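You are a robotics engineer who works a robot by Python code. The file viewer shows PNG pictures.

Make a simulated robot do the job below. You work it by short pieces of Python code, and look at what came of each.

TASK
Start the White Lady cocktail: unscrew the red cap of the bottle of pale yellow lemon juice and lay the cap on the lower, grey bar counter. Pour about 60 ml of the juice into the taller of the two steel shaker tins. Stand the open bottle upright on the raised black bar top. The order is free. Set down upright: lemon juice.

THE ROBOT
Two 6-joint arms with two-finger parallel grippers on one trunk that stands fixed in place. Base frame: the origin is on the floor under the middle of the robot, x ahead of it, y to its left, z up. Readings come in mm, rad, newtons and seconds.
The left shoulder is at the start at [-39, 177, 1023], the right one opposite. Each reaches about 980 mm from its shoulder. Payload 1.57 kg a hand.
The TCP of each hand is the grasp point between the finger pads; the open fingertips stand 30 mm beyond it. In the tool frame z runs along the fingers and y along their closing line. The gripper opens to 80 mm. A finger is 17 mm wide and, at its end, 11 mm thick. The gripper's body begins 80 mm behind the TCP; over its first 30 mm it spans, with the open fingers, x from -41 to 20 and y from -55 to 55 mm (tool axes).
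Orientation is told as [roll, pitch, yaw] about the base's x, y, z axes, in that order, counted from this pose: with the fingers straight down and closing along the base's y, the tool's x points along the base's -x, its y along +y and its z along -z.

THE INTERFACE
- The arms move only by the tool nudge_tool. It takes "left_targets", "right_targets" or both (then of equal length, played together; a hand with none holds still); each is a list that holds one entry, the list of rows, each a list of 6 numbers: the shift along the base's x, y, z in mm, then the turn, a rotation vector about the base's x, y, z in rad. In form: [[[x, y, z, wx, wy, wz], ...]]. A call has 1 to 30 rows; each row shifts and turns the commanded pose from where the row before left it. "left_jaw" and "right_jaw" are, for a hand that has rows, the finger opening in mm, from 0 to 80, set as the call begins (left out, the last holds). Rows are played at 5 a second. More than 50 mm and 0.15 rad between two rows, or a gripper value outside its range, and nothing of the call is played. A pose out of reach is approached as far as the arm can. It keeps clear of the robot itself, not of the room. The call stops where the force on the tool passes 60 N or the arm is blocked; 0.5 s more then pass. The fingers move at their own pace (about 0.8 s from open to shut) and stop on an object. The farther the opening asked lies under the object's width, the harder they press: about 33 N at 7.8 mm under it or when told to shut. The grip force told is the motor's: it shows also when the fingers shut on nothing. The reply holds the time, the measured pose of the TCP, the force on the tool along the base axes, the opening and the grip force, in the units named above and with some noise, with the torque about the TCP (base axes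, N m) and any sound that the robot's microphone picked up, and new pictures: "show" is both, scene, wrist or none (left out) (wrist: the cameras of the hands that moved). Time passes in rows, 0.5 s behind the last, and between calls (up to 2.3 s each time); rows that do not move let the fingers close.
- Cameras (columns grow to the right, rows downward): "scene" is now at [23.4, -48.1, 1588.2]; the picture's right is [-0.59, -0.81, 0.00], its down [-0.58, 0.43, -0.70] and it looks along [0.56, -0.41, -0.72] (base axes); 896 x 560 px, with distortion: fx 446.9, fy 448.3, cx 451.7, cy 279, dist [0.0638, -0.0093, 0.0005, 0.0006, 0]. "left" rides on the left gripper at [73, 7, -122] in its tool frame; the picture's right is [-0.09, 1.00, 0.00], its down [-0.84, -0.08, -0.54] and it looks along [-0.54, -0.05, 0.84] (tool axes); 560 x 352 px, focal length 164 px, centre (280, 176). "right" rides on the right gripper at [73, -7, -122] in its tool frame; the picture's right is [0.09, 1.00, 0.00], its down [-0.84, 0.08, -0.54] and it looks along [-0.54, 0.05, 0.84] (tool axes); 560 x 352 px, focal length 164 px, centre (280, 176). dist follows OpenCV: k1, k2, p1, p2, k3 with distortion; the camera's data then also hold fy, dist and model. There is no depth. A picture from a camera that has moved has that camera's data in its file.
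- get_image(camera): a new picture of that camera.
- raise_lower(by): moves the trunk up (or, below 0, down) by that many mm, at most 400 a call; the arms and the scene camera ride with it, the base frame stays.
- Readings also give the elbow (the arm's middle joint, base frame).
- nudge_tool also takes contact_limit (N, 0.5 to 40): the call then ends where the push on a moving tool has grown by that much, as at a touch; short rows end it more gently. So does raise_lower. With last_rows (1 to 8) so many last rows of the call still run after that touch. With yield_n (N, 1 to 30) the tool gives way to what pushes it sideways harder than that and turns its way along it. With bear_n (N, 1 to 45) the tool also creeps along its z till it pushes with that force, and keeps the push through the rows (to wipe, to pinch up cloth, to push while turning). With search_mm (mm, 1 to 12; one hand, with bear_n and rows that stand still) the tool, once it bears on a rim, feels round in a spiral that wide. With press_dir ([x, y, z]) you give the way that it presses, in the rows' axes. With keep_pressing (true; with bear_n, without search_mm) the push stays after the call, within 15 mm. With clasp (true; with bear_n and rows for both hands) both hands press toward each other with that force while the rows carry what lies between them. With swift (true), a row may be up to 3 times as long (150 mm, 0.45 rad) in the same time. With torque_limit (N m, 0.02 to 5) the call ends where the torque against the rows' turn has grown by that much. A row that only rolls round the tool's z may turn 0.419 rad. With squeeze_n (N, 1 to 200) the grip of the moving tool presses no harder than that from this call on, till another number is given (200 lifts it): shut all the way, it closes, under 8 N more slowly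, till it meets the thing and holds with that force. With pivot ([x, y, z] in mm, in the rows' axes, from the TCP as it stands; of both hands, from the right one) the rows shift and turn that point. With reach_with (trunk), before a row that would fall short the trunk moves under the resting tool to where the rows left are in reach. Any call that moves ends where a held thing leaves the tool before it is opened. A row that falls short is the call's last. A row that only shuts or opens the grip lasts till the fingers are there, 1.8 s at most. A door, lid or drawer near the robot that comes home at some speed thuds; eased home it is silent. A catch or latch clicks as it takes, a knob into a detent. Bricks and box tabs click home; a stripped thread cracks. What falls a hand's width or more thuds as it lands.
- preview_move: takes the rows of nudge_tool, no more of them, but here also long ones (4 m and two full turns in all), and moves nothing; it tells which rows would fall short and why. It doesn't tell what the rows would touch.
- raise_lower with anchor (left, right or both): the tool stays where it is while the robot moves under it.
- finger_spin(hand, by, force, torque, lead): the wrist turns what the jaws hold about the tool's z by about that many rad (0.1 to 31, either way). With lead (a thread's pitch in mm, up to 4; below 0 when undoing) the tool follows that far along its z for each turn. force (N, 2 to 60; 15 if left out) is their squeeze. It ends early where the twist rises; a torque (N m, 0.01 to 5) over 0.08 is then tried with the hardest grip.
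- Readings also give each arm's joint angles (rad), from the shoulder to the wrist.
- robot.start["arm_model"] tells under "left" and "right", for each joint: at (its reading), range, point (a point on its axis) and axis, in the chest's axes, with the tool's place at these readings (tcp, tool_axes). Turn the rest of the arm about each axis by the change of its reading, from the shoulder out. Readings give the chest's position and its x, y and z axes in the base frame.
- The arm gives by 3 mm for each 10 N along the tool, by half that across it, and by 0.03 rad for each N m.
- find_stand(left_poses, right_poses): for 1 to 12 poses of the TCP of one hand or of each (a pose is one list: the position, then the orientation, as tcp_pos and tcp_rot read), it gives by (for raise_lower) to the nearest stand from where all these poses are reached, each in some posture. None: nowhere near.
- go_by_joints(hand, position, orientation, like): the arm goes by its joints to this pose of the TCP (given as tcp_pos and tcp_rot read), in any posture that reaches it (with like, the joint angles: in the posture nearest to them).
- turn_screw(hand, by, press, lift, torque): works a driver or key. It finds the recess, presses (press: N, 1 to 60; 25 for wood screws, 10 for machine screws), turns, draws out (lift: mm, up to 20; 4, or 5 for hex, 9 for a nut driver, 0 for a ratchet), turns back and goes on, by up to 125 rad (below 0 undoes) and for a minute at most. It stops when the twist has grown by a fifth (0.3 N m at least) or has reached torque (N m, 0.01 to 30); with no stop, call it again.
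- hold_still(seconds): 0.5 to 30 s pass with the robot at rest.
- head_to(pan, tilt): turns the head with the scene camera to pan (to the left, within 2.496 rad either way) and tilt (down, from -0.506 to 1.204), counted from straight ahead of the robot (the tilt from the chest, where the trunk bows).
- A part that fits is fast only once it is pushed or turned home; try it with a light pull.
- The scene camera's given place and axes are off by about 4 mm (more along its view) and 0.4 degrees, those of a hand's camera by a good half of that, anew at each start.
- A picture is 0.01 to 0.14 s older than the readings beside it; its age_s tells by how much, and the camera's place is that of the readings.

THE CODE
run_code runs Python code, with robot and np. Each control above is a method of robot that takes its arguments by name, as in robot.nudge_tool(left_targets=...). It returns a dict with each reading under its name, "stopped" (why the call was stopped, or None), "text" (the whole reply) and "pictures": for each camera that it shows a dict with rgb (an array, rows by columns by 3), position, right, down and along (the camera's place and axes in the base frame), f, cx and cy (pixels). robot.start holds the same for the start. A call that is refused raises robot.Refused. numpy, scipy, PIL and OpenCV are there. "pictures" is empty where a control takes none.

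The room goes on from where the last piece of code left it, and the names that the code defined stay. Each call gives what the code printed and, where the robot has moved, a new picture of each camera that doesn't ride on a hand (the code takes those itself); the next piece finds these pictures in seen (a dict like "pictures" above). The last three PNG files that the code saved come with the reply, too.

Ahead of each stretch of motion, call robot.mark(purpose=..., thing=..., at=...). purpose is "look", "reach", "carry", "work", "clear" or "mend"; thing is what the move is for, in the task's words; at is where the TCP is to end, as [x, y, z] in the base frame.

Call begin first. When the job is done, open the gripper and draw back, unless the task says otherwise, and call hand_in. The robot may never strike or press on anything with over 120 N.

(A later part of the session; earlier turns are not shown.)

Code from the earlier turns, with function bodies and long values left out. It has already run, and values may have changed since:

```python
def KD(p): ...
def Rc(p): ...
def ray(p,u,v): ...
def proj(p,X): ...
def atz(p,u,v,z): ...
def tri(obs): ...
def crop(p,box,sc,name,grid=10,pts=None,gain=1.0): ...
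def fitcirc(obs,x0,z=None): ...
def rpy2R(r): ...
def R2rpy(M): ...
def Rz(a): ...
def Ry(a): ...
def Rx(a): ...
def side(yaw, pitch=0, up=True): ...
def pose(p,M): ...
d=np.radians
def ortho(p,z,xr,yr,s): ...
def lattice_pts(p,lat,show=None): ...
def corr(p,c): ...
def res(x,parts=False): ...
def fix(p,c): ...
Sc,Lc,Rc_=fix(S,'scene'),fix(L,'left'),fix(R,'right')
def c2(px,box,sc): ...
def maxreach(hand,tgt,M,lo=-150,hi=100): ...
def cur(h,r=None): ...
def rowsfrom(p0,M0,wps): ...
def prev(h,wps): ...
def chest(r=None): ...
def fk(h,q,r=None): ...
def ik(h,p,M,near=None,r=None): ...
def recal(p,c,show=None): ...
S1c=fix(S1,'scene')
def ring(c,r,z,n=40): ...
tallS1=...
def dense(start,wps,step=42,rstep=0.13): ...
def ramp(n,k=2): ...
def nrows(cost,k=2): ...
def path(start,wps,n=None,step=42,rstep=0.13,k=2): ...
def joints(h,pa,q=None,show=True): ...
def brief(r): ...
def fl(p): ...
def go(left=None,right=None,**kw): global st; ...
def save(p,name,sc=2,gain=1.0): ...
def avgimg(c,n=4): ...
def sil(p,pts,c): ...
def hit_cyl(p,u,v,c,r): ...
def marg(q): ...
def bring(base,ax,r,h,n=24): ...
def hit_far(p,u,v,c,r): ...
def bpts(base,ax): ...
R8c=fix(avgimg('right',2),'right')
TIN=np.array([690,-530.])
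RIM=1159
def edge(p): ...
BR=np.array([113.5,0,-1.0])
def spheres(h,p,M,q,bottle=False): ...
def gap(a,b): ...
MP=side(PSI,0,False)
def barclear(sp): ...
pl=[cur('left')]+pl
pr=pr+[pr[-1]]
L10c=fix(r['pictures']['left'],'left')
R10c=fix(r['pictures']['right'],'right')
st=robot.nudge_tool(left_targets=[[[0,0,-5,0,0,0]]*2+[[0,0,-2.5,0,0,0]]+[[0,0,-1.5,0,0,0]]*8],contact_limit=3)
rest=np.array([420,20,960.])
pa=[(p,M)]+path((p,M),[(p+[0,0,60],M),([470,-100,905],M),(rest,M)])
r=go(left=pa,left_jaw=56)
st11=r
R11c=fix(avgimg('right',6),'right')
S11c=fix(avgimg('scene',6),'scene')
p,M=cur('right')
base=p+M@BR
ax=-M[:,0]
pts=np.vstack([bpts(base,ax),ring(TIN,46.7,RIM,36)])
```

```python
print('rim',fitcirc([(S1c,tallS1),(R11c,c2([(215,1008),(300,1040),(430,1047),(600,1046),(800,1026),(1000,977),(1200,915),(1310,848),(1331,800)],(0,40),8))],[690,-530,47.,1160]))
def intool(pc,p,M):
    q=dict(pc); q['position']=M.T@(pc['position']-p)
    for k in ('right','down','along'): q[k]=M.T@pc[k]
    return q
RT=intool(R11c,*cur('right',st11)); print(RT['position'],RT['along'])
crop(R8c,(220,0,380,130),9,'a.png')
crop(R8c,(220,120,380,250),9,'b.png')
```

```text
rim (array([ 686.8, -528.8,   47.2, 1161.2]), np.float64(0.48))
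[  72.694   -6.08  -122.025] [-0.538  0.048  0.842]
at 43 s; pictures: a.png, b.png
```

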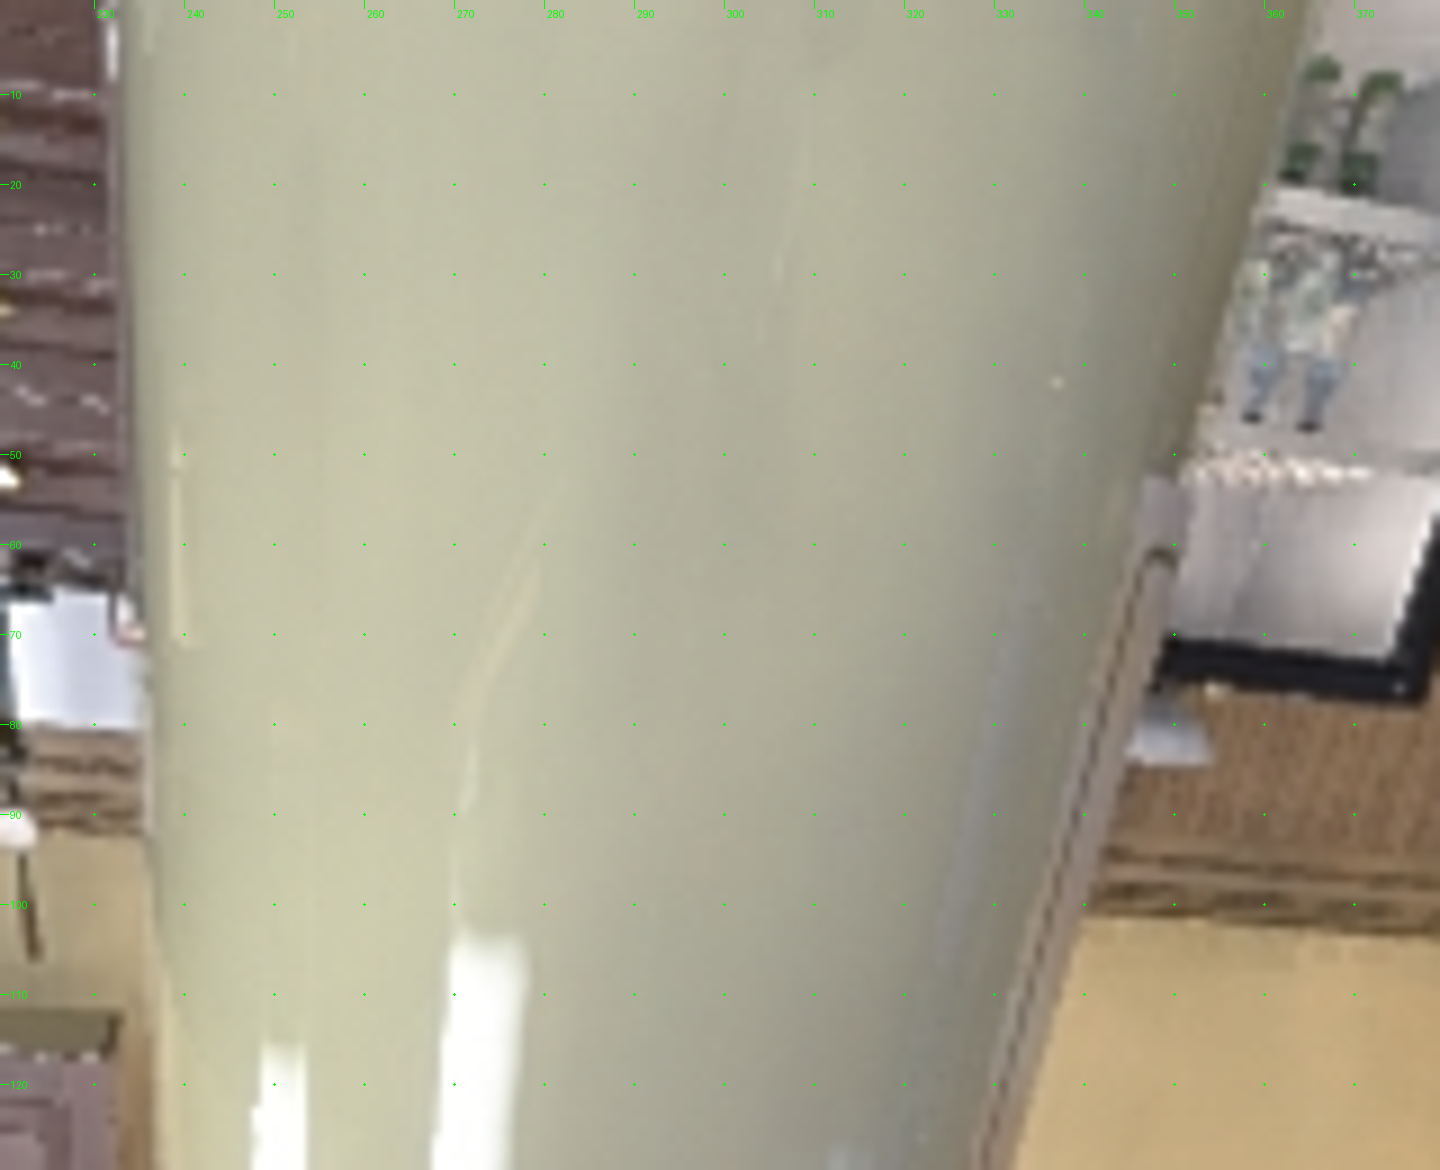

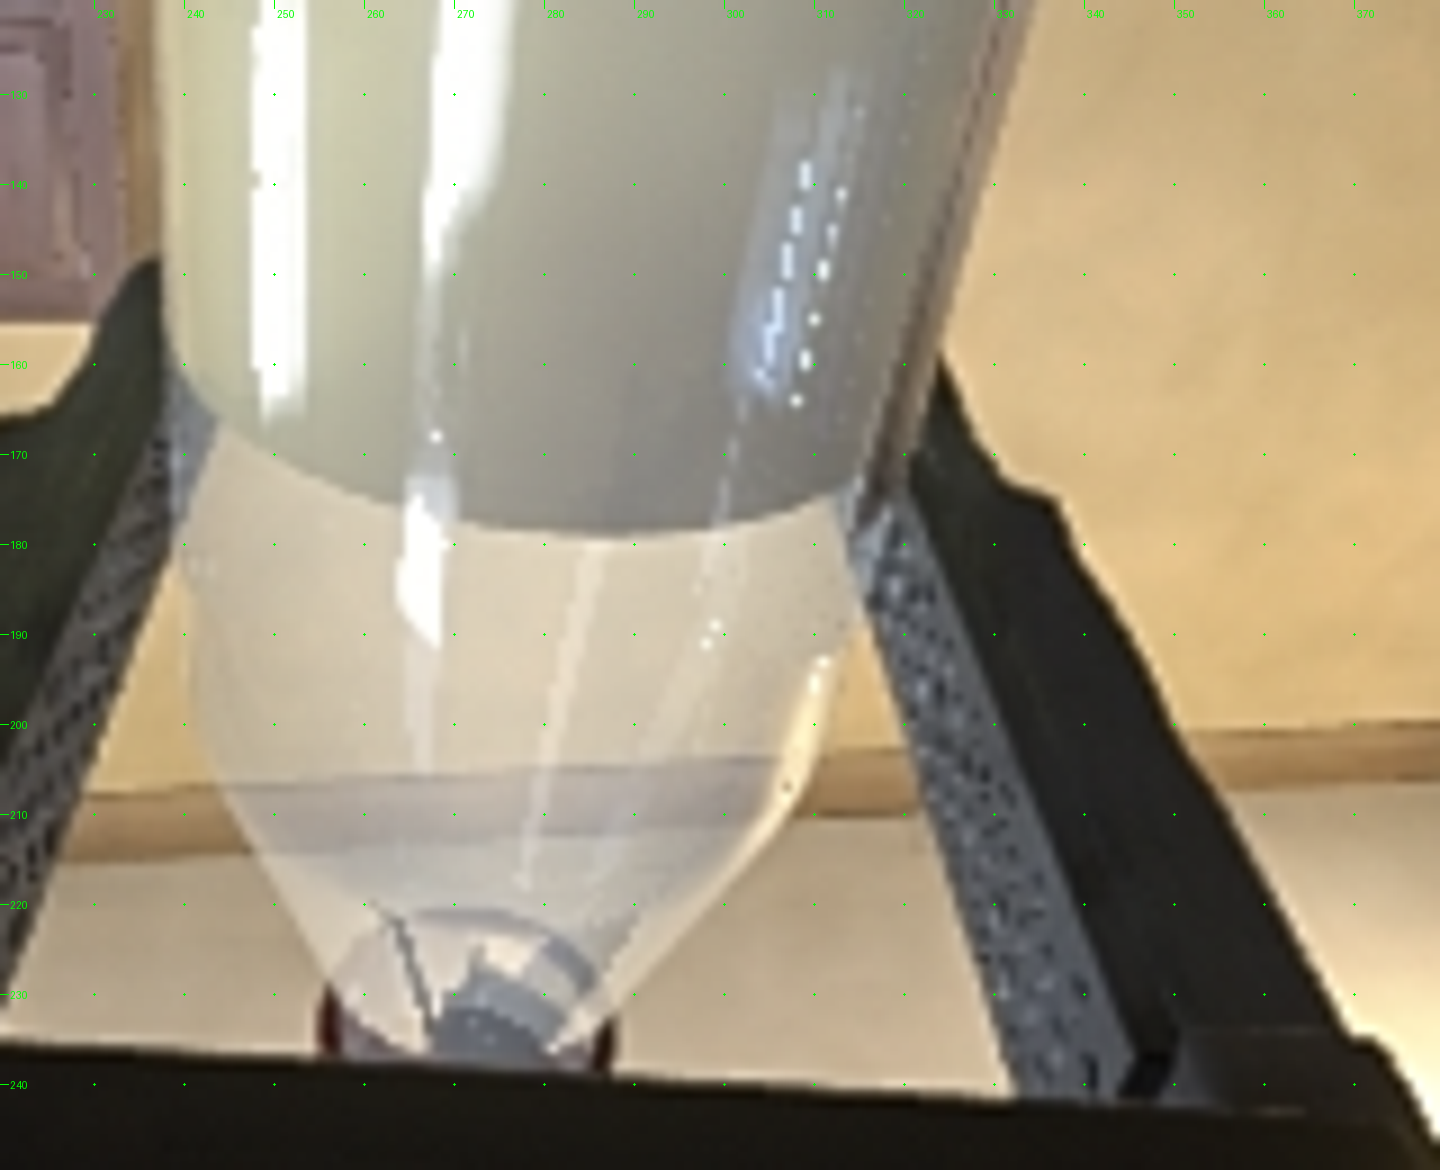

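```python
TIN=np.array([687,-528.8]); RIM=1161.5
# bottle frame: X=tool z, Y=tool y, Z=-tool x, origin at the base
TB=np.array([[0,0,-1.],[0,1,0],[1,0,0]])   # columns: bottle axes in tool
RB=intool(RT,BR,TB)
ba=(220,0); bb=(220,120)
lf=c2([(108,100),(117,350),(126,540),(138,800),(151,1100)],ba,9)+c2([(162,300),(168,500),(186,680),(215,790),(280,900),(325,975),(318,1020)],bb,9)
rt=c2([(1308,60),(1250,260),(1203,430),(1160,650),(1110,820),(1035,1090)],ba,9)+c2([(940,350),(905,480),(838,670),(800,800),(710,900),(625,985),(613,1030)],bb,9)
print(sil(RB,lf,np.zeros(2)).T); print(sil(RB,rt,np.zeros(2)).T)
print('liquid',sil(RB,c2([(122,100),(132,350),(141,540),(152,800),(1292,60),(1238,260),(1192,430)],ba,9),np.zeros(2)).T)
lv=c2([(220,425),(300,472),(380,503),(480,527),(560,536),(640,538),(720,530),(800,508)],bb,9)
print([hit_cyl(RB,u,v,np.zeros(2),33).round(1) for u,v in lv])
hp=np.array([2,4,8,133,139,145,158,177,189,193,215.5]); rp=np.array([30,32,33,33,32.7,31.2,26.6,20.2,16.6,16.3,16.3])
hs=np.linspace(2,215.5,1200); rs=np.interp(hs,hp,rp)
def vol(th,dd):
    # liquid where  Y*sin(th)+Z*cos(th) < dd  (bottle frame; mouth tips toward -Y)
    y=np.clip((dd-hs*np.cos(th))/max(np.sin(th),1e-6)/rs,-1,1)
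    return np.trapz(rs**2*(np.arcsin(y)+y*np.sqrt(1-y*y)+np.pi/2),hs)/1000
if not hasattr(np,'trapz'): np.trapz=np.trapezoid
def lipd(th): return -16.3*np.sin(th)+215.5*np.cos(th)
from scipy.optimize import brentq
V0=vol(0,99.7); print('V0',V0,'full',vol(0,215))
for t in range(76,88): print(t,round(vol(d(t),lipd(d(t)))),'head at V0',round(brentq(lambda x:vol(d(t),x)-V0,-50,200)-lipd(d(t)),1))
LIP=BR+np.array([-215.5,-16.3,0])
def pourpose(th,back,h):
    M=MP@Rz(d(th)); lip=np.r_[TIN,RIM+h]+MP[:,1]*back
    return lip-M@LIP,M
def surf(p,M):
    o=[p+M@(BR+[-h_,r_*np.cos(a),r_*np.sin(a)]) for h_ in np.arange(0,216,4) for r_ in [np.interp(h_,hp,rp)+(4 if 192<h_<203 else 1)] for a in np.linspace(0,2*np.pi,16,endpoint=False)]
    o+=[p+M@np.array([x,y,z]) for x in (-9,9) for y in (-49,49) for z in (30,0,-40,-80)]+[p+M@np.array([x,y,z]) for x in (-41,20) for y in (-50,50) for z in (-80,-120)]
    return np.array(o)
def cylgap(P_,c,r_,top): return np.hypot(np.maximum(np.linalg.norm(P_[:,:2]-c,axis=1)-r_,0),np.maximum(P_[:,2]-top,0)).min()
pa=path(cur('right'),[pourpose(35,75,72),pourpose(62,28,42),pourpose(76,13,25)],rstep=0.11,k=3)
for (p,M),q in zip(pa,joints('right',pa,show=False)):
    P_=surf(p,M); print(p.round(),round(np.degrees(np.arccos(-M[2,0])),1),'tin',round(cylgap(P_,TIN,48,RIM)),'coupe',round(cylgap(P_,[753,-305],52,1102)),q.round(2))
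print(robot.preview_move(right_targets=[rowsfrom(*cur('right'),pa)])['text'])
```

```text
[[ 17.7  28.6  37.9  52.4  72.6  95.7 115.6 137.  152.8 172.  186.5 194.6]
 [-33.1 -33.3 -33.3 -33.4 -33.6 -33.9 -34.3 -33.6 -31.2 -24.5 -19.2 -20. ]]
[[ 11.3  19.4  26.9  37.9  47.5  65.1  93.  105.8 128.1 145.6 164.9 183.6 192.2]
 [ 34.3  34.   33.9  34.8  34.5  34.3  33.9  33.8  32.3  31.8  25.   17.3  16.8]]
liquid [[ 17.6  28.4  37.8  52.4  11.3  19.3  27. ]
 [-32.3 -32.4 -32.4 -32.5  33.5  33.4  33.3]]
[array([-20.3, -26. , 100. ]), array([-27.1, -18.8,  99.6]), array([-30.5, -12.5,  99.6]), array([-32.6,  -5.1,  99.7]), array([-33. ,   0.7,  99.7]), array([-32.4,   6.5,  99.8]), array([-30.5,  12.6,  99.8]), array([-26.9,  19.1,  99.5])]
V0 332.9303312461057 full 588.233533037844
76 434 head at V0 -10.2
77 415 head at V0 -7.9
78 394 head at V0 -5.7
79 372 head at V0 -3.5
80 348 head at V0 -1.4
81 324 head at V0 0.8
82 299 head at V0 2.9
83 274 head at V0 5.0
84 249 head at V0 7.1
85 224 head at V0 9.1
86 199 head at V0 11.2
87 175 head at V0 13.3
[ 622. -377. 1160.] 1.3 tin 67 coupe 64 [ 0.54  0.35  0.    2.02  1.73  0.81 -1.69]
[ 626. -377. 1160.] 4.3 tin 65 coupe 60 [ 0.54  0.36  0.    2.02  1.73  0.8  -1.64]
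[ 630. -378. 1159.] 8.6 tin 64 coupe 54 [ 0.53  0.37  0.    2.02  1.73  0.8  -1.56]
[ 636. -379. 1159.] 14.5 tin 60 coupe 47 [ 0.53  0.38  0.    2.01  1.74  0.8  -1.46]
[ 641. -381. 1159.] 20.4 tin 58 coupe 42 [ 0.53  0.4   0.    2.    1.73  0.8  -1.36]
[ 646. -383. 1159.] 26.2 tin 56 coupe 38 [ 0.53  0.41  0.    1.99  1.73  0.8  -1.26]
[ 649. -385. 1159.] 32.1 tin 54 coupe 36 [ 0.53  0.42  0.    1.98  1.72  0.8  -1.15]
[ 651. -388. 1160.] 37.9 tin 51 coupe 35 [ 0.53  0.42  0.    1.97  1.72  0.8  -1.04]
[ 652. -392. 1161.] 43.8 tin 44 coupe 35 [ 0.53  0.43  0.    1.96  1.72  0.8  -0.94]
[ 653. -397. 1164.] 49.6 tin 36 coupe 36 [ 0.54  0.44  0.    1.95  1.72  0.81 -0.83]
[ 654. -402. 1167.] 55.5 tin 29 coupe 38 [ 0.55  0.44  0.    1.94  1.72  0.82 -0.73]
[ 655. -407. 1170.] 61.4 tin 23 coupe 40 [ 0.56  0.45  0.    1.93  1.72  0.82 -0.63]
[ 656. -411. 1173.] 67.2 tin 17 coupe 43 [ 0.56  0.45  0.    1.92  1.72  0.83 -0.53]
[ 657. -414. 1175.] 71.6 tin 13 coupe 48 [ 0.57  0.45  0.    1.91  1.72  0.83 -0.45]
[ 658. -416. 1177.] 74.5 tin 11 coupe 52 [ 0.57  0.46  0.    1.9   1.72  0.84 -0.4 ]
[ 658. -417. 1178.] 76.0 tin 10 coupe 54 [ 0.57  0.46  0.    1.9   1.72  0.84 -0.37]
every row is in reach
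at 43 s; pictures: scene
```

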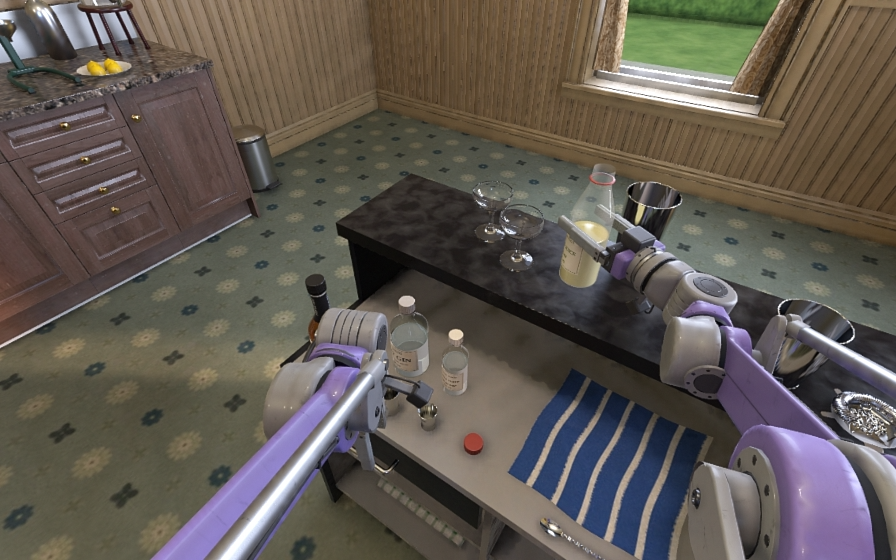

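```python
robot.mark(purpose='work',thing='lemon juice',at=fl(pourpose(83,13,24)[0]))
def weigh(t=1.5):
    global st
    st=robot.hold_still(seconds=t); print('t',st['time_s'],{k:v for k,v in st.items() if 'force' in k and 'grip' not in k or 'sound' in k}); return st
weigh(1.5)
pa=path(cur('right'),[pourpose(33,76,76),pourpose(56,30,52),pourpose(69,13,34)],rstep=0.11,k=3)
print([round(cylgap(surf(p,M),TIN,48,RIM)) for p,M in pa])
r=go(right=pa); weigh(1.5)
TB2=TB@Rx(0.0115); BR2=BR+[0,0.9,0]
def look(tag=''):
    global Rn,Sn,RBn,th
    Rn=fix(avgimg('right',3),'right'); Sn=fix(avgimg('scene',3),'scene'); p,M=cur('right')
    RBn=intool(intool(Rn,p,M),BR2,TB2); up=(M@TB2).T@[0,0,1.]; th=np.arctan2(up[1],up[2])
    lip=p+M@(BR2+TB2@np.array([0,-16.3,215.5]))
    print('tilt',np.degrees(th).round(2),'up',up,'lip rel (along tool z, back, height)',np.array([(lip[:2]-TIN)@MP[:2,2],(lip[:2]-TIN)@MP[:2,1],lip[2]-RIM]))
    return up
def lvlline(V,up):
    dd=brentq(lambda x:vol(th,x)-V,-50,200); h_=np.arange(10,214,8.); r_=np.interp(h_,hp,rp); x=-r_
    for i in range(3):
        y=(dd-h_*up[2]-x*up[0])/up[1]; x=-np.sqrt(np.maximum(r_**2-y**2,0))
    return np.c_[x,y,h_][np.abs(y)<r_]
up=look()
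crop(RBn,(200,0,400,250),5,'a.png',grid=20,pts=proj(RBn,lvlline(V0,up)))
crop(Sn,(490,130,710,290),6,'b.png',grid=0)
```

```text
t 45.0 {'left_force': [0.3, -0.2, -0.1], 'left_mean force': [-0.04, -0.17, 0.0], 'right_force': [0.5, 0.1, -4.0], 'right_mean force': [0.02, -0.28, -3.56]}
[67, 65, 63, 59, 55, 53, 51, 44, 36, 28, 21, 16, 13, 12]
t 48.9 stopped None
left [420.6, 22.6, 960.5] [-0.002, -0.004, 1.231] F [-0.2, 0.3, 0.1] T [0.03, -0.01, 0.0] open 56.2 0.0 q [-0.34, 0.22, 0.0, 1.986, -0.042, 1.464, 1.571]
right [657.7, -419.7, 1173.6] [1.573, -0.367, -1.309] F [-0.1, -0.5, -4.0] T [-0.16, -0.04, 0.03] open 67.4 33.4 q [0.572, 0.466, 0.0, 1.901, 1.716, 0.841, -0.494]
chest [-69.1, 0.4, 1027.1] {"right joints allow a turn about the tool's z of": [3.491, -2.443]}
t 50.4 {'left_force': [0.0, -1.1, -0.1], 'left_mean force': [-0.15, -0.18, -0.07], 'right_force': [-0.9, -0.6, -4.0], 'right_mean force': [0.09, -0.24, -3.84]}
tilt 69.63 up [0.002 0.937 0.348] lip rel (along tool z, back, height) [-0.955 11.409 31.838]
at 50 s; pictures: scene, a.png, b.png
```

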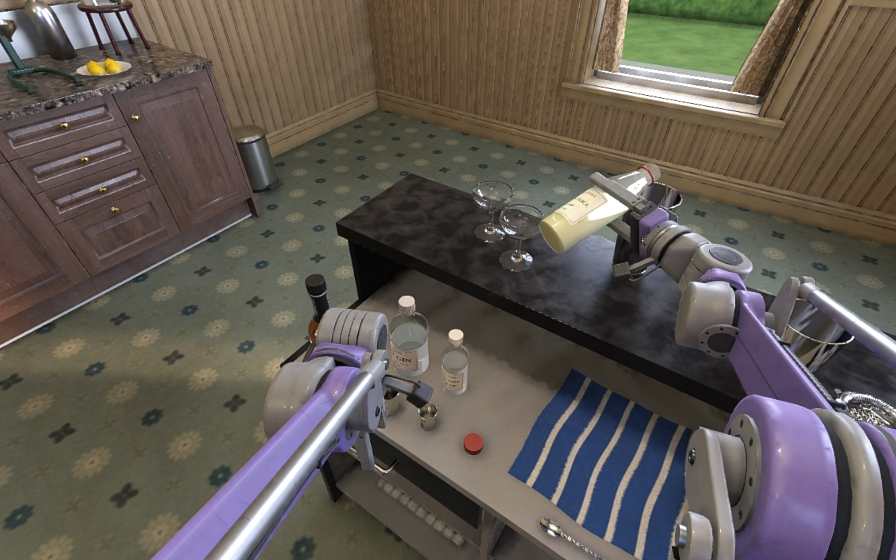

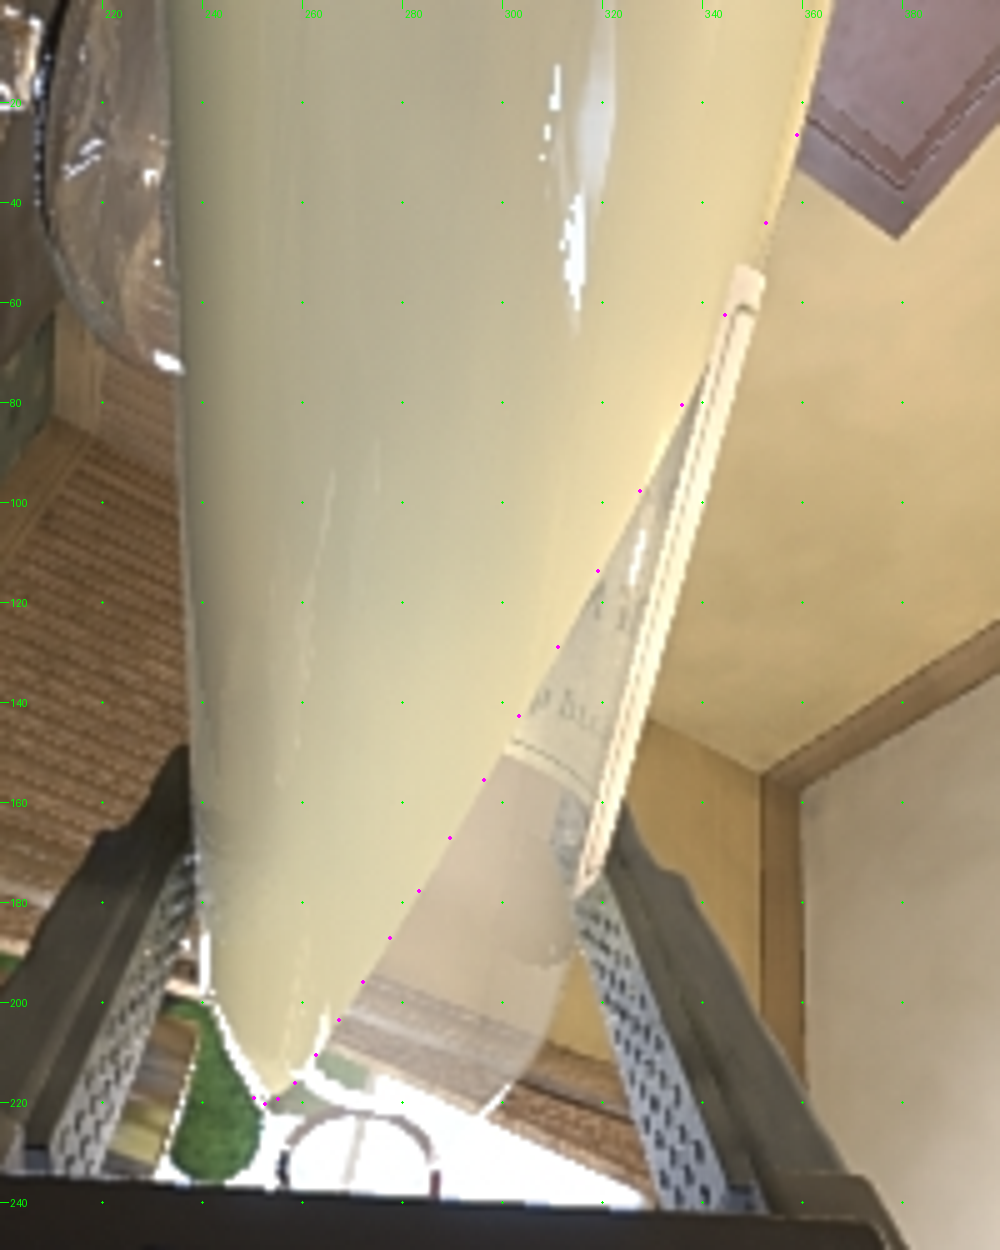

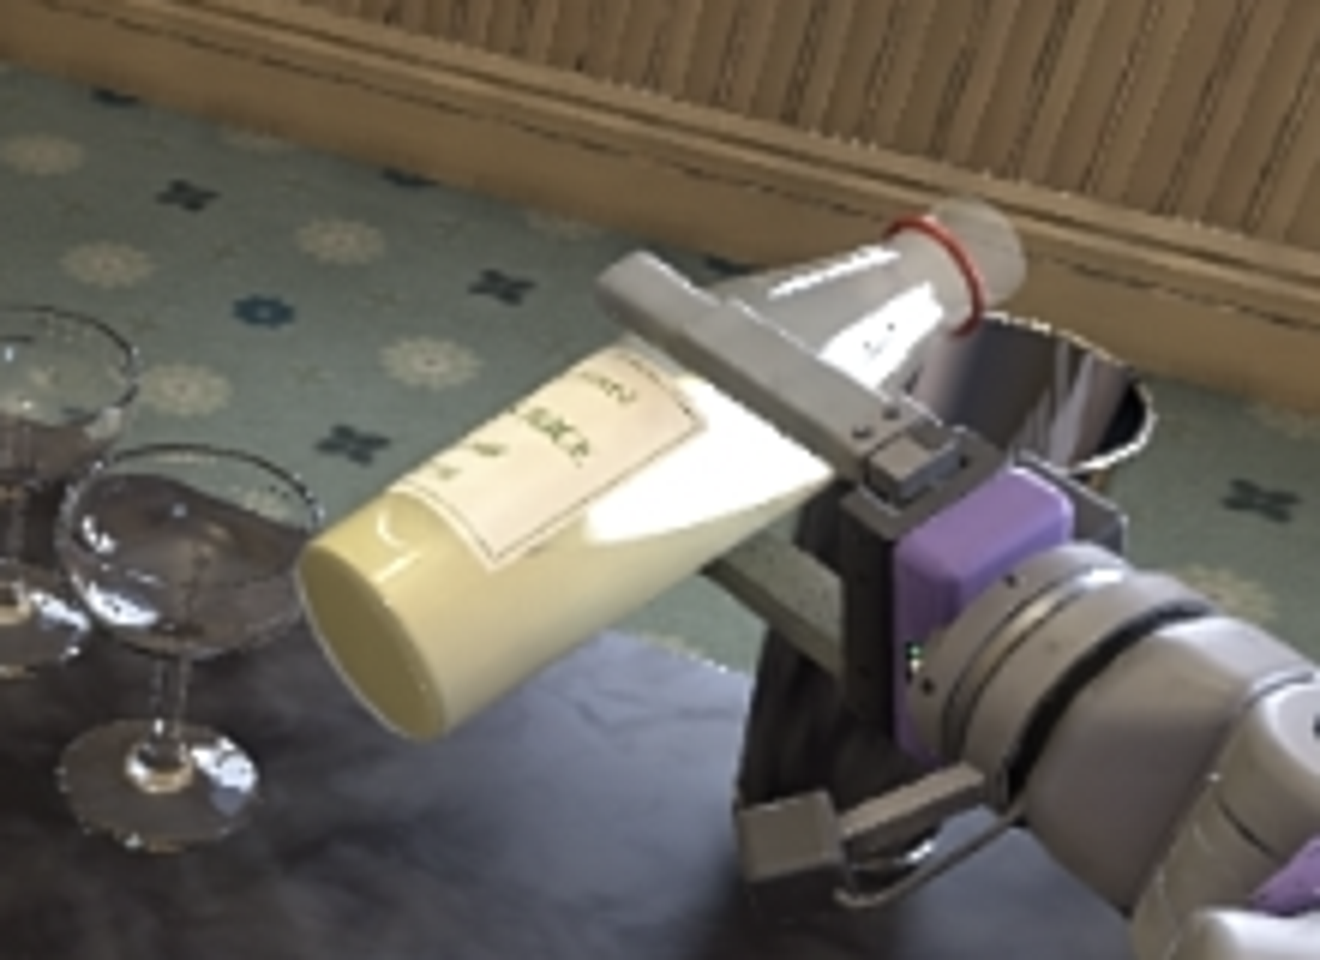

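```python
from scipy.ndimage import map_coordinates
def measure(up,hr=(78,135),show=False):
    im=RBn['rgb'].astype(float); yel=im[...,1]-im[...,2]
    d0=brentq(lambda x:vol(th,x)-(V0-30),-50,200); out=[]
    for h_ in np.arange(*hr,2.):
        ds=d0+np.arange(-8,8,0.1); r_=np.interp(h_,hp,rp); x=-r_
        for i in range(3):
            y=(ds-h_*up[2]-x*up[0])/up[1]; x=-np.sqrt(np.maximum(r_**2-y**2,0))
        uv=proj(RBn,np.c_[x,y,h_+0*y]); v=map_coordinates(yel,[uv[:,1],uv[:,0]],order=3)
        g=-np.gradient(v); i=np.argmax(g); w=np.clip(g[max(i-10,0):i+11]-g[i]*.3,0,None)
        out.append((h_,(ds[max(i-10,0):i+11]*w).sum()/w.sum()))
    out=np.array(out); dm=np.median(out[:,1])
    if show: print(out[:,1].round(1))
    V=vol(th,dm); print('V',round(V,1),'out',round(V0-V,1),'head',round(dm-lipd(th),2),'mad',np.median(np.abs(out[:,1]-dm)).round(2)); return V
V69=measure(up,show=True)
def tilt_to(target,back,h,rate=2.2,hold=0):
    p,M=cur('right'); up=(M@TB2).T@[0,0,1.]; t0=np.degrees(np.arctan2(up[1],up[2]))
    Lp=BR2+TB2@np.array([0,-16.3,215.5]); l0=p+M@Lp; l1=np.r_[TIN,RIM+h]+MP[:,1]*back if h is not None else l0
    n=nrows(abs(target-t0)/rate,1); w=np.cumsum(ramp(n,1)); w/=w[-1]; pa=[]
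    for s_ in w:
        Mi=M@Rz(d((target-t0)*s_)); pa.append((l0+(l1-l0)*s_-Mi@Lp,Mi))
    print('min gap',min(round(cylgap(surf(*a),TIN,48,RIM)) for a in pa))
    return go(right=pa+[pa[-1]]*hold)
tilt_to(79.8,11,24)
up=look(); V80=measure(up,show=True)
crop(RBn,(200,0,400,250),5,'a.png',grid=20,pts=proj(RBn,lvlline(V0,up)))
crop(Sn,(530,130,710,270),7,'b.png',grid=0)
```

```text
[35.7 35.9 36.1 35.9 36.1 36.  35.8 36.  35.8 35.8 35.9 36.1 36.  36.1 35.9 36.  36.1 35.9 35.8 35.8 35.8 35.8 36.  33.7 34.3 34.5 35.1 35.3 35.1]
V 335.0 out -2.1 head -23.88 mad 0.13
min gap 11
t 52.1 stopped None
left [420.6, 22.5, 960.5] [-0.002, -0.004, 1.231] F [0.1, 0.0, -0.1] T [-0.01, -0.01, -0.02] open 56.2 0.0 q [-0.34, 0.22, 0.0, 1.986, -0.042, 1.464, 1.571]
right [658.5, -417.4, 1184.8] [1.57, -0.196, -1.309] F [0.0, 0.8, -3.8] T [-0.14, -0.02, -0.03] open 67.4 33.4 q [0.571, 0.447, 0.0, 1.873, 1.714, 0.838, -0.319]
chest [-69.1, 0.3, 1027.1] {"right joints allow a turn about the tool's z of": [3.316, -2.618]}
tilt 79.43 up [-0.001  0.983  0.183] lip rel (along tool z, back, height) [ 0.289 11.65  25.591]
[20.9 20.9 21.1 20.7 20.9 21.  20.9 21.3 21.2 20.9 20.7 20.5 22.  21.  21.  21.  20.9 21.5 21.3 21.1 21.2 21.1 21.1 21.1 21.  21.1 21.3 16.1 18.7]
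V 334.2 out -1.3 head -2.48 mad 0.12
at 53 s; pictures: scene, a.png, b.png
```

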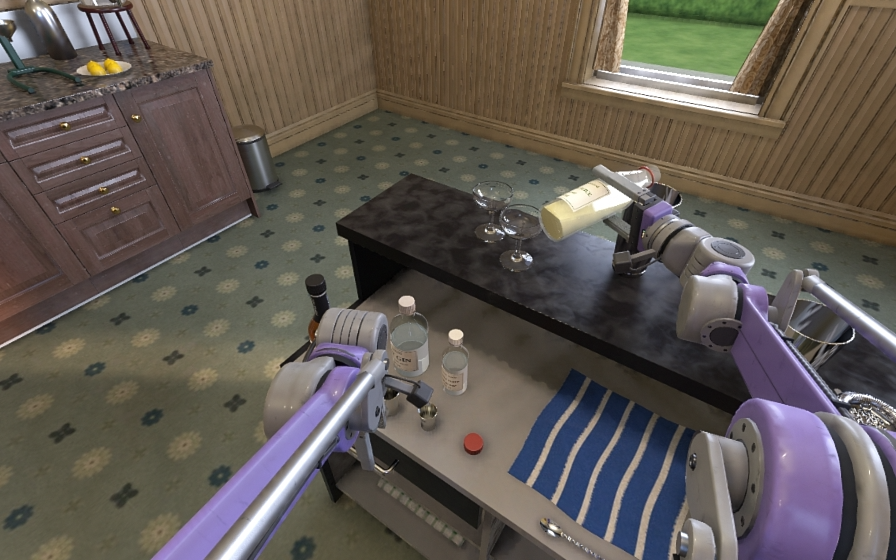

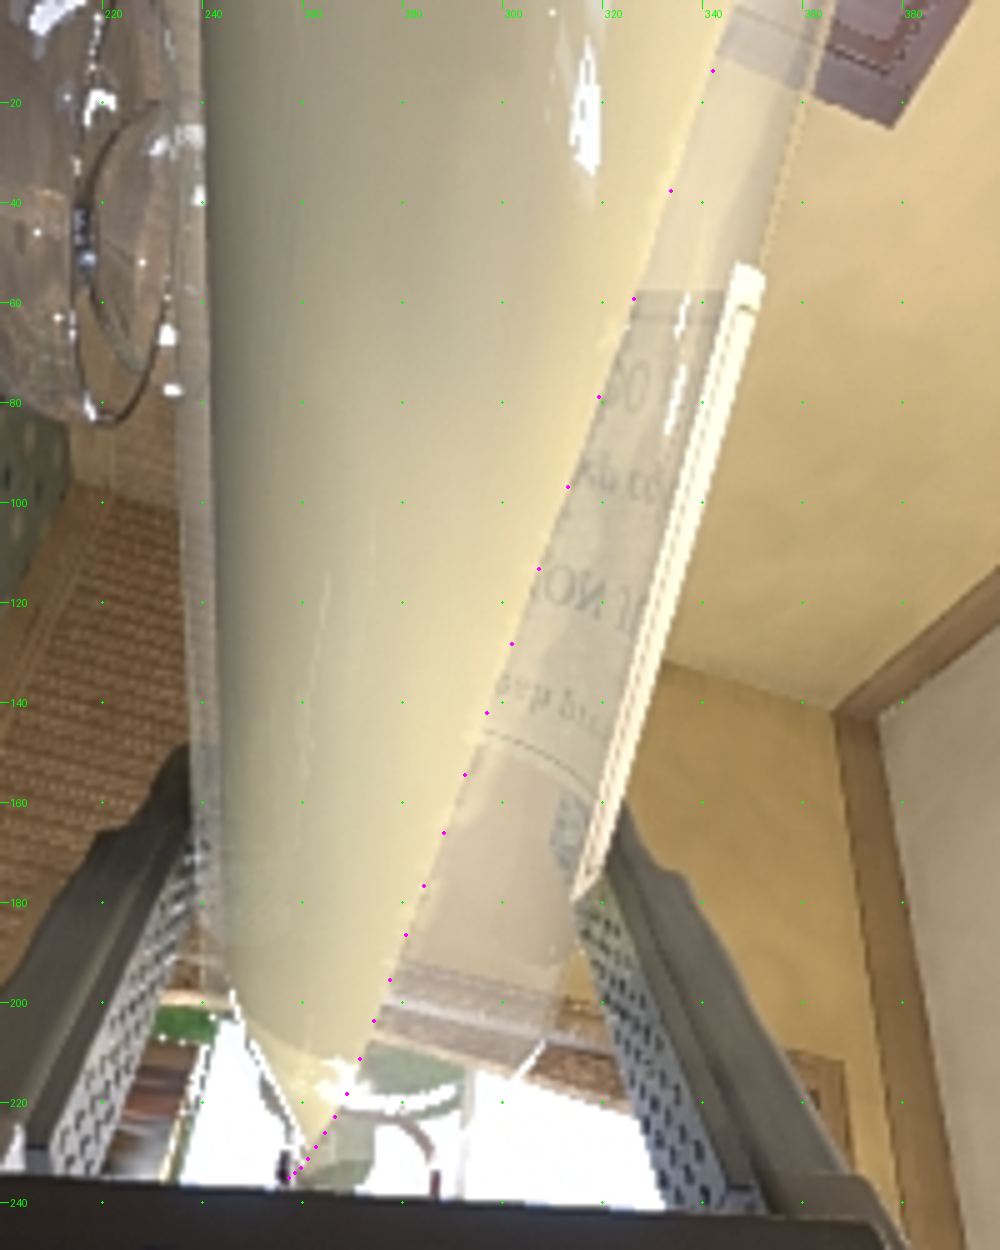

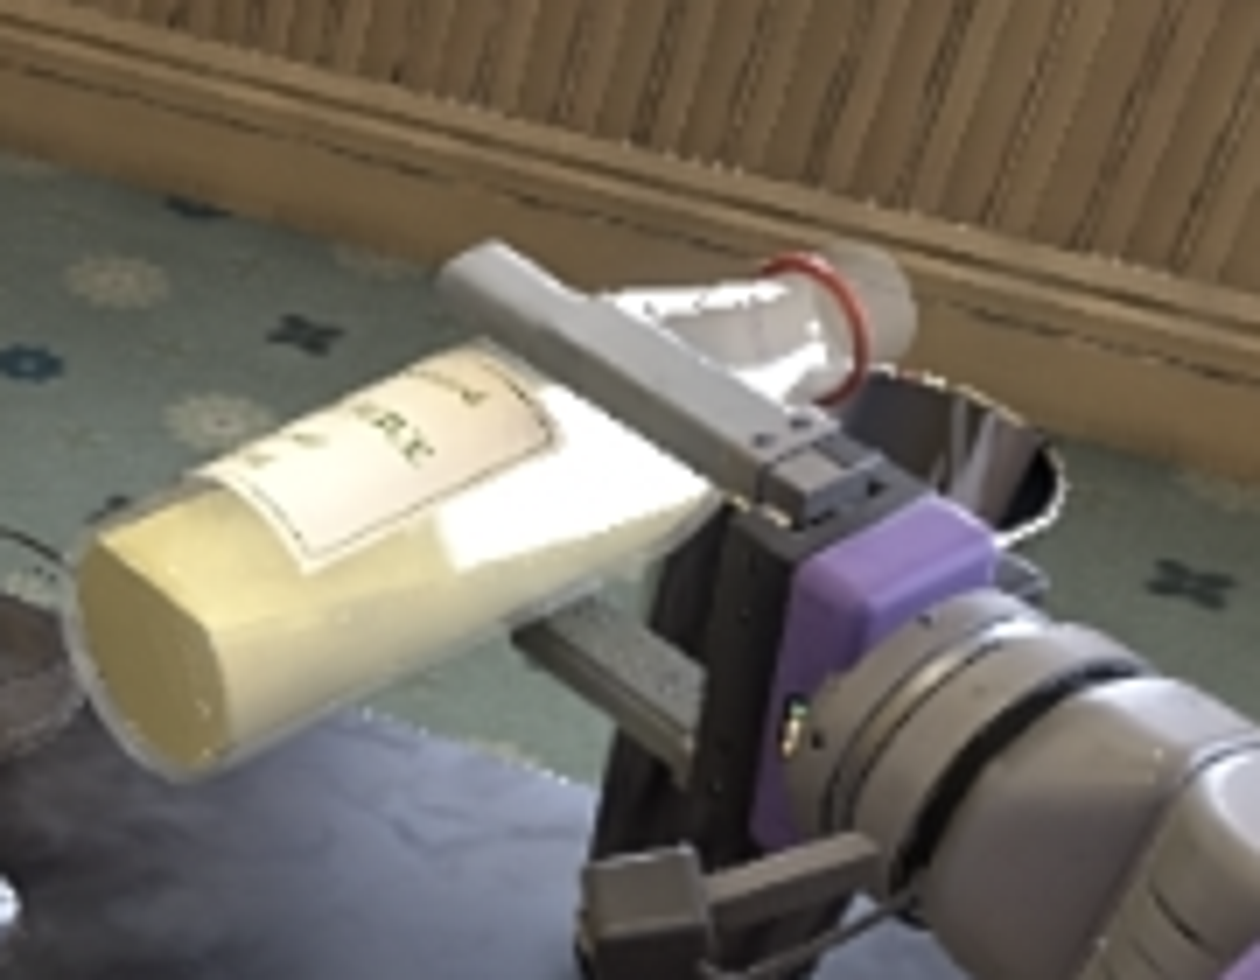

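```python
V0=334.3
def quick(scene=False):
    global Rn,RBn,th
    Rn=fix(robot.get_image(camera='right')['pictures']['right'],'right'); p,M=cur('right')
    RBn=intool(intool(Rn,p,M),BR2,TB2); up=(M@TB2).T@[0,0,1.]; th=np.arctan2(up[1],up[2])
    print('tilt',np.degrees(th).round(2),end=' '); return measure(up,hr=(60,130))
quick()
tilt_to(82.6,None,None,rate=1.0)
quick()
Sp=fix(avgimg('scene',1),'scene')
weigh(1.5); V=quick()
up=look()
crop(RBn,(200,0,400,250),5,'a.png',grid=20,pts=proj(RBn,lvlline(V,up)))
crop(Sn,(590,140,710,240),9,'b.png',grid=0)
```

```text
tilt 79.43 V 333.7 out 0.6 head -2.53 mad 0.14
min gap 14
t 53.7 stopped None
left [420.7, 22.5, 960.5] [-0.002, -0.004, 1.231] F [-0.3, 0.4, 0.1] T [0.01, 0.0, 0.04] open 56.2 0.0 q [-0.34, 0.22, 0.0, 1.986, -0.042, 1.464, 1.571]
right [659.1, -418.5, 1191.0] [1.566, -0.138, -1.31] F [-0.1, -0.4, -3.9] T [-0.14, -0.06, 0.04] open 67.4 32.5 q [0.571, 0.442, 0.0, 1.855, 1.709, 0.84, -0.26]
chest [-69.0, 0.3, 1027.1] {"right joints allow a turn about the tool's z of": [3.142, -2.618]}
tilt 82.75 V 331.4 out 2.9 head 4.33 mad 0.12
t 57.0 {'left_force': [0.3, 0.2, -0.9], 'left_mean force': [0.05, 0.17, -0.33], 'right_force': [-0.6, 0.3, -3.6], 'right_mean force': [0.06, -0.01, -3.6]}
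tilt 82.75 V 325.7 out 8.6 head 3.85 mad 0.2
tilt 82.75 up [-0.005  0.992  0.126] lip rel (along tool z, back, height) [ 0.312 10.501 25.801]
at 60 s; pictures: scene, a.png, b.png
```

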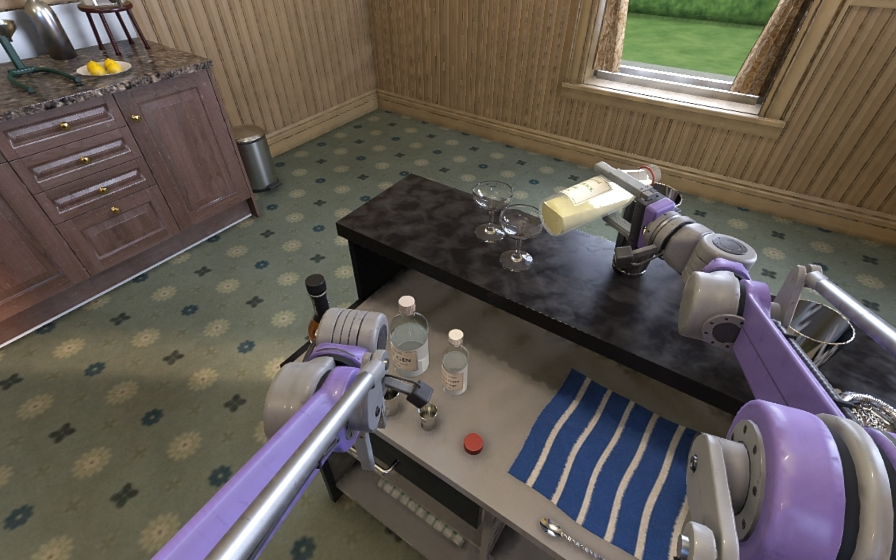

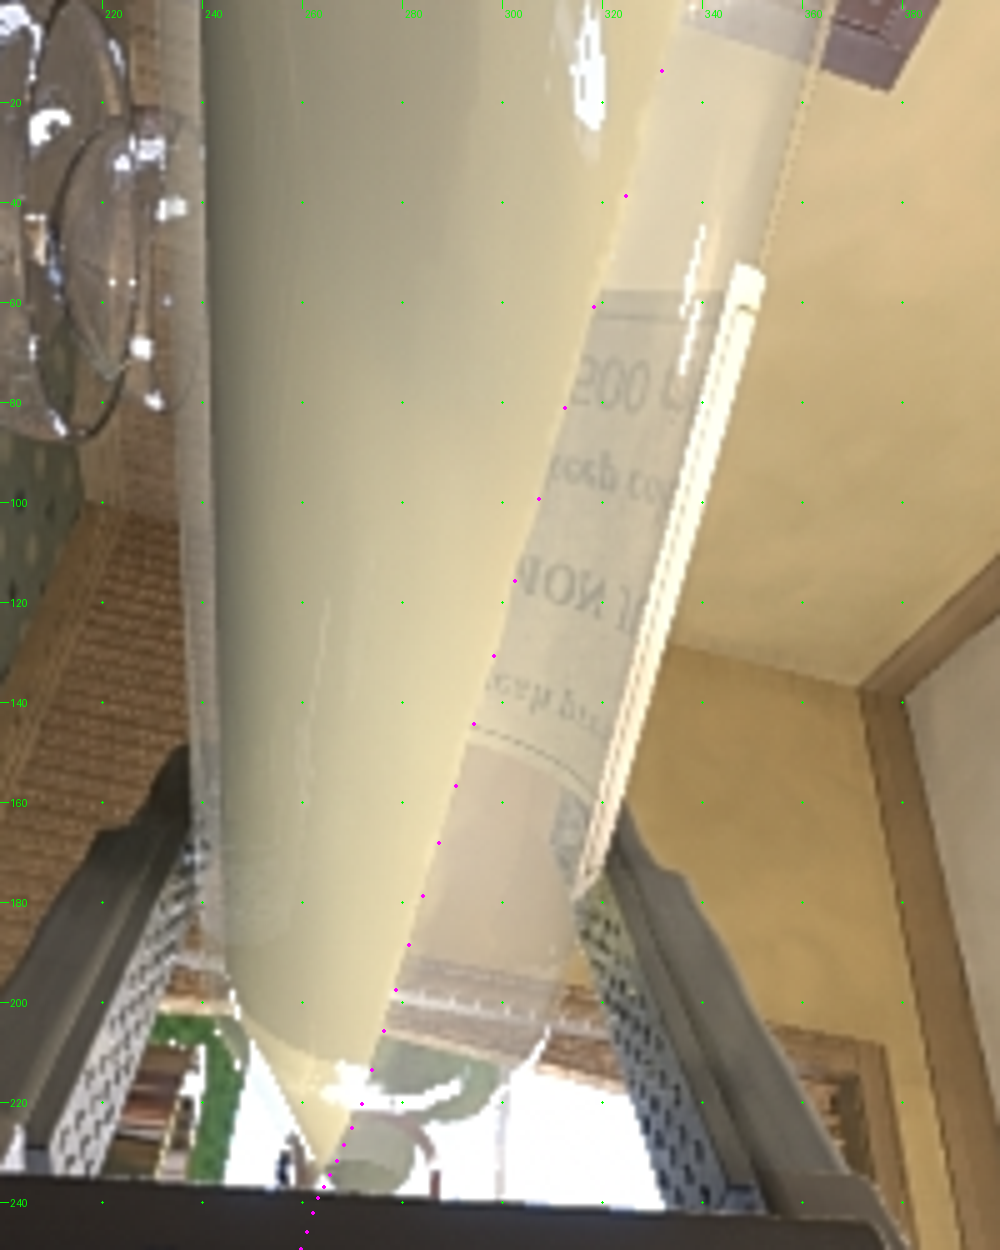

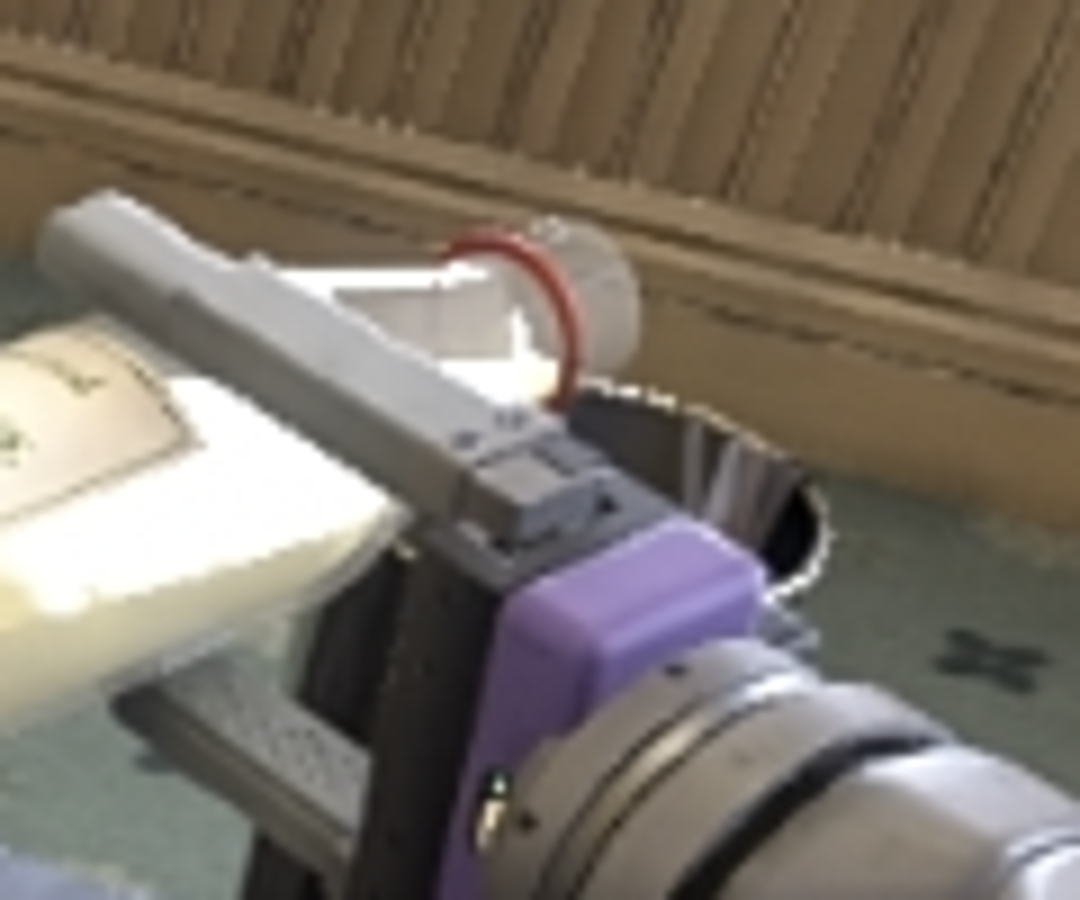

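```python
print(measure(up,hr=(30,150),show=True))
V=quick()
crop(Sp,(590,140,710,290),7,'a.png',grid=0)
crop(Sn,(540,140,720,320),6,'b.png',grid=0,gain=1.4)
crop(Rn,(0,0,400,352),4,'c.png',grid=0)
```

```text
[15.2 15.2 15.  14.9 15.  15.2 15.1 15.  14.9 14.9 15.  15.1 15.  14.7 14.9 14.9 15.1 15.3 15.1 15.  14.9 14.6 14.8 14.9 14.9 14.9 14.7 14.7 15.
 14.6 14.8 14.9 14.4 14.8 14.9 14.6 14.8 15.3 14.9 14.6 14.7 14.7 14.5 14.5 14.9 14.8 14.9 14.5 14.5 14.4  9.7 10.2 10.5  8.8  8.8 13.2 13.8 13.8
 14.2 13.9]
V 325.5 out 8.8 head 3.83 mad 0.2
325.45755508107743
tilt 82.75 V 323.1 out 11.2 head 3.63 mad 0.17
at 60 s; pictures: a.png, b.png, c.png
```

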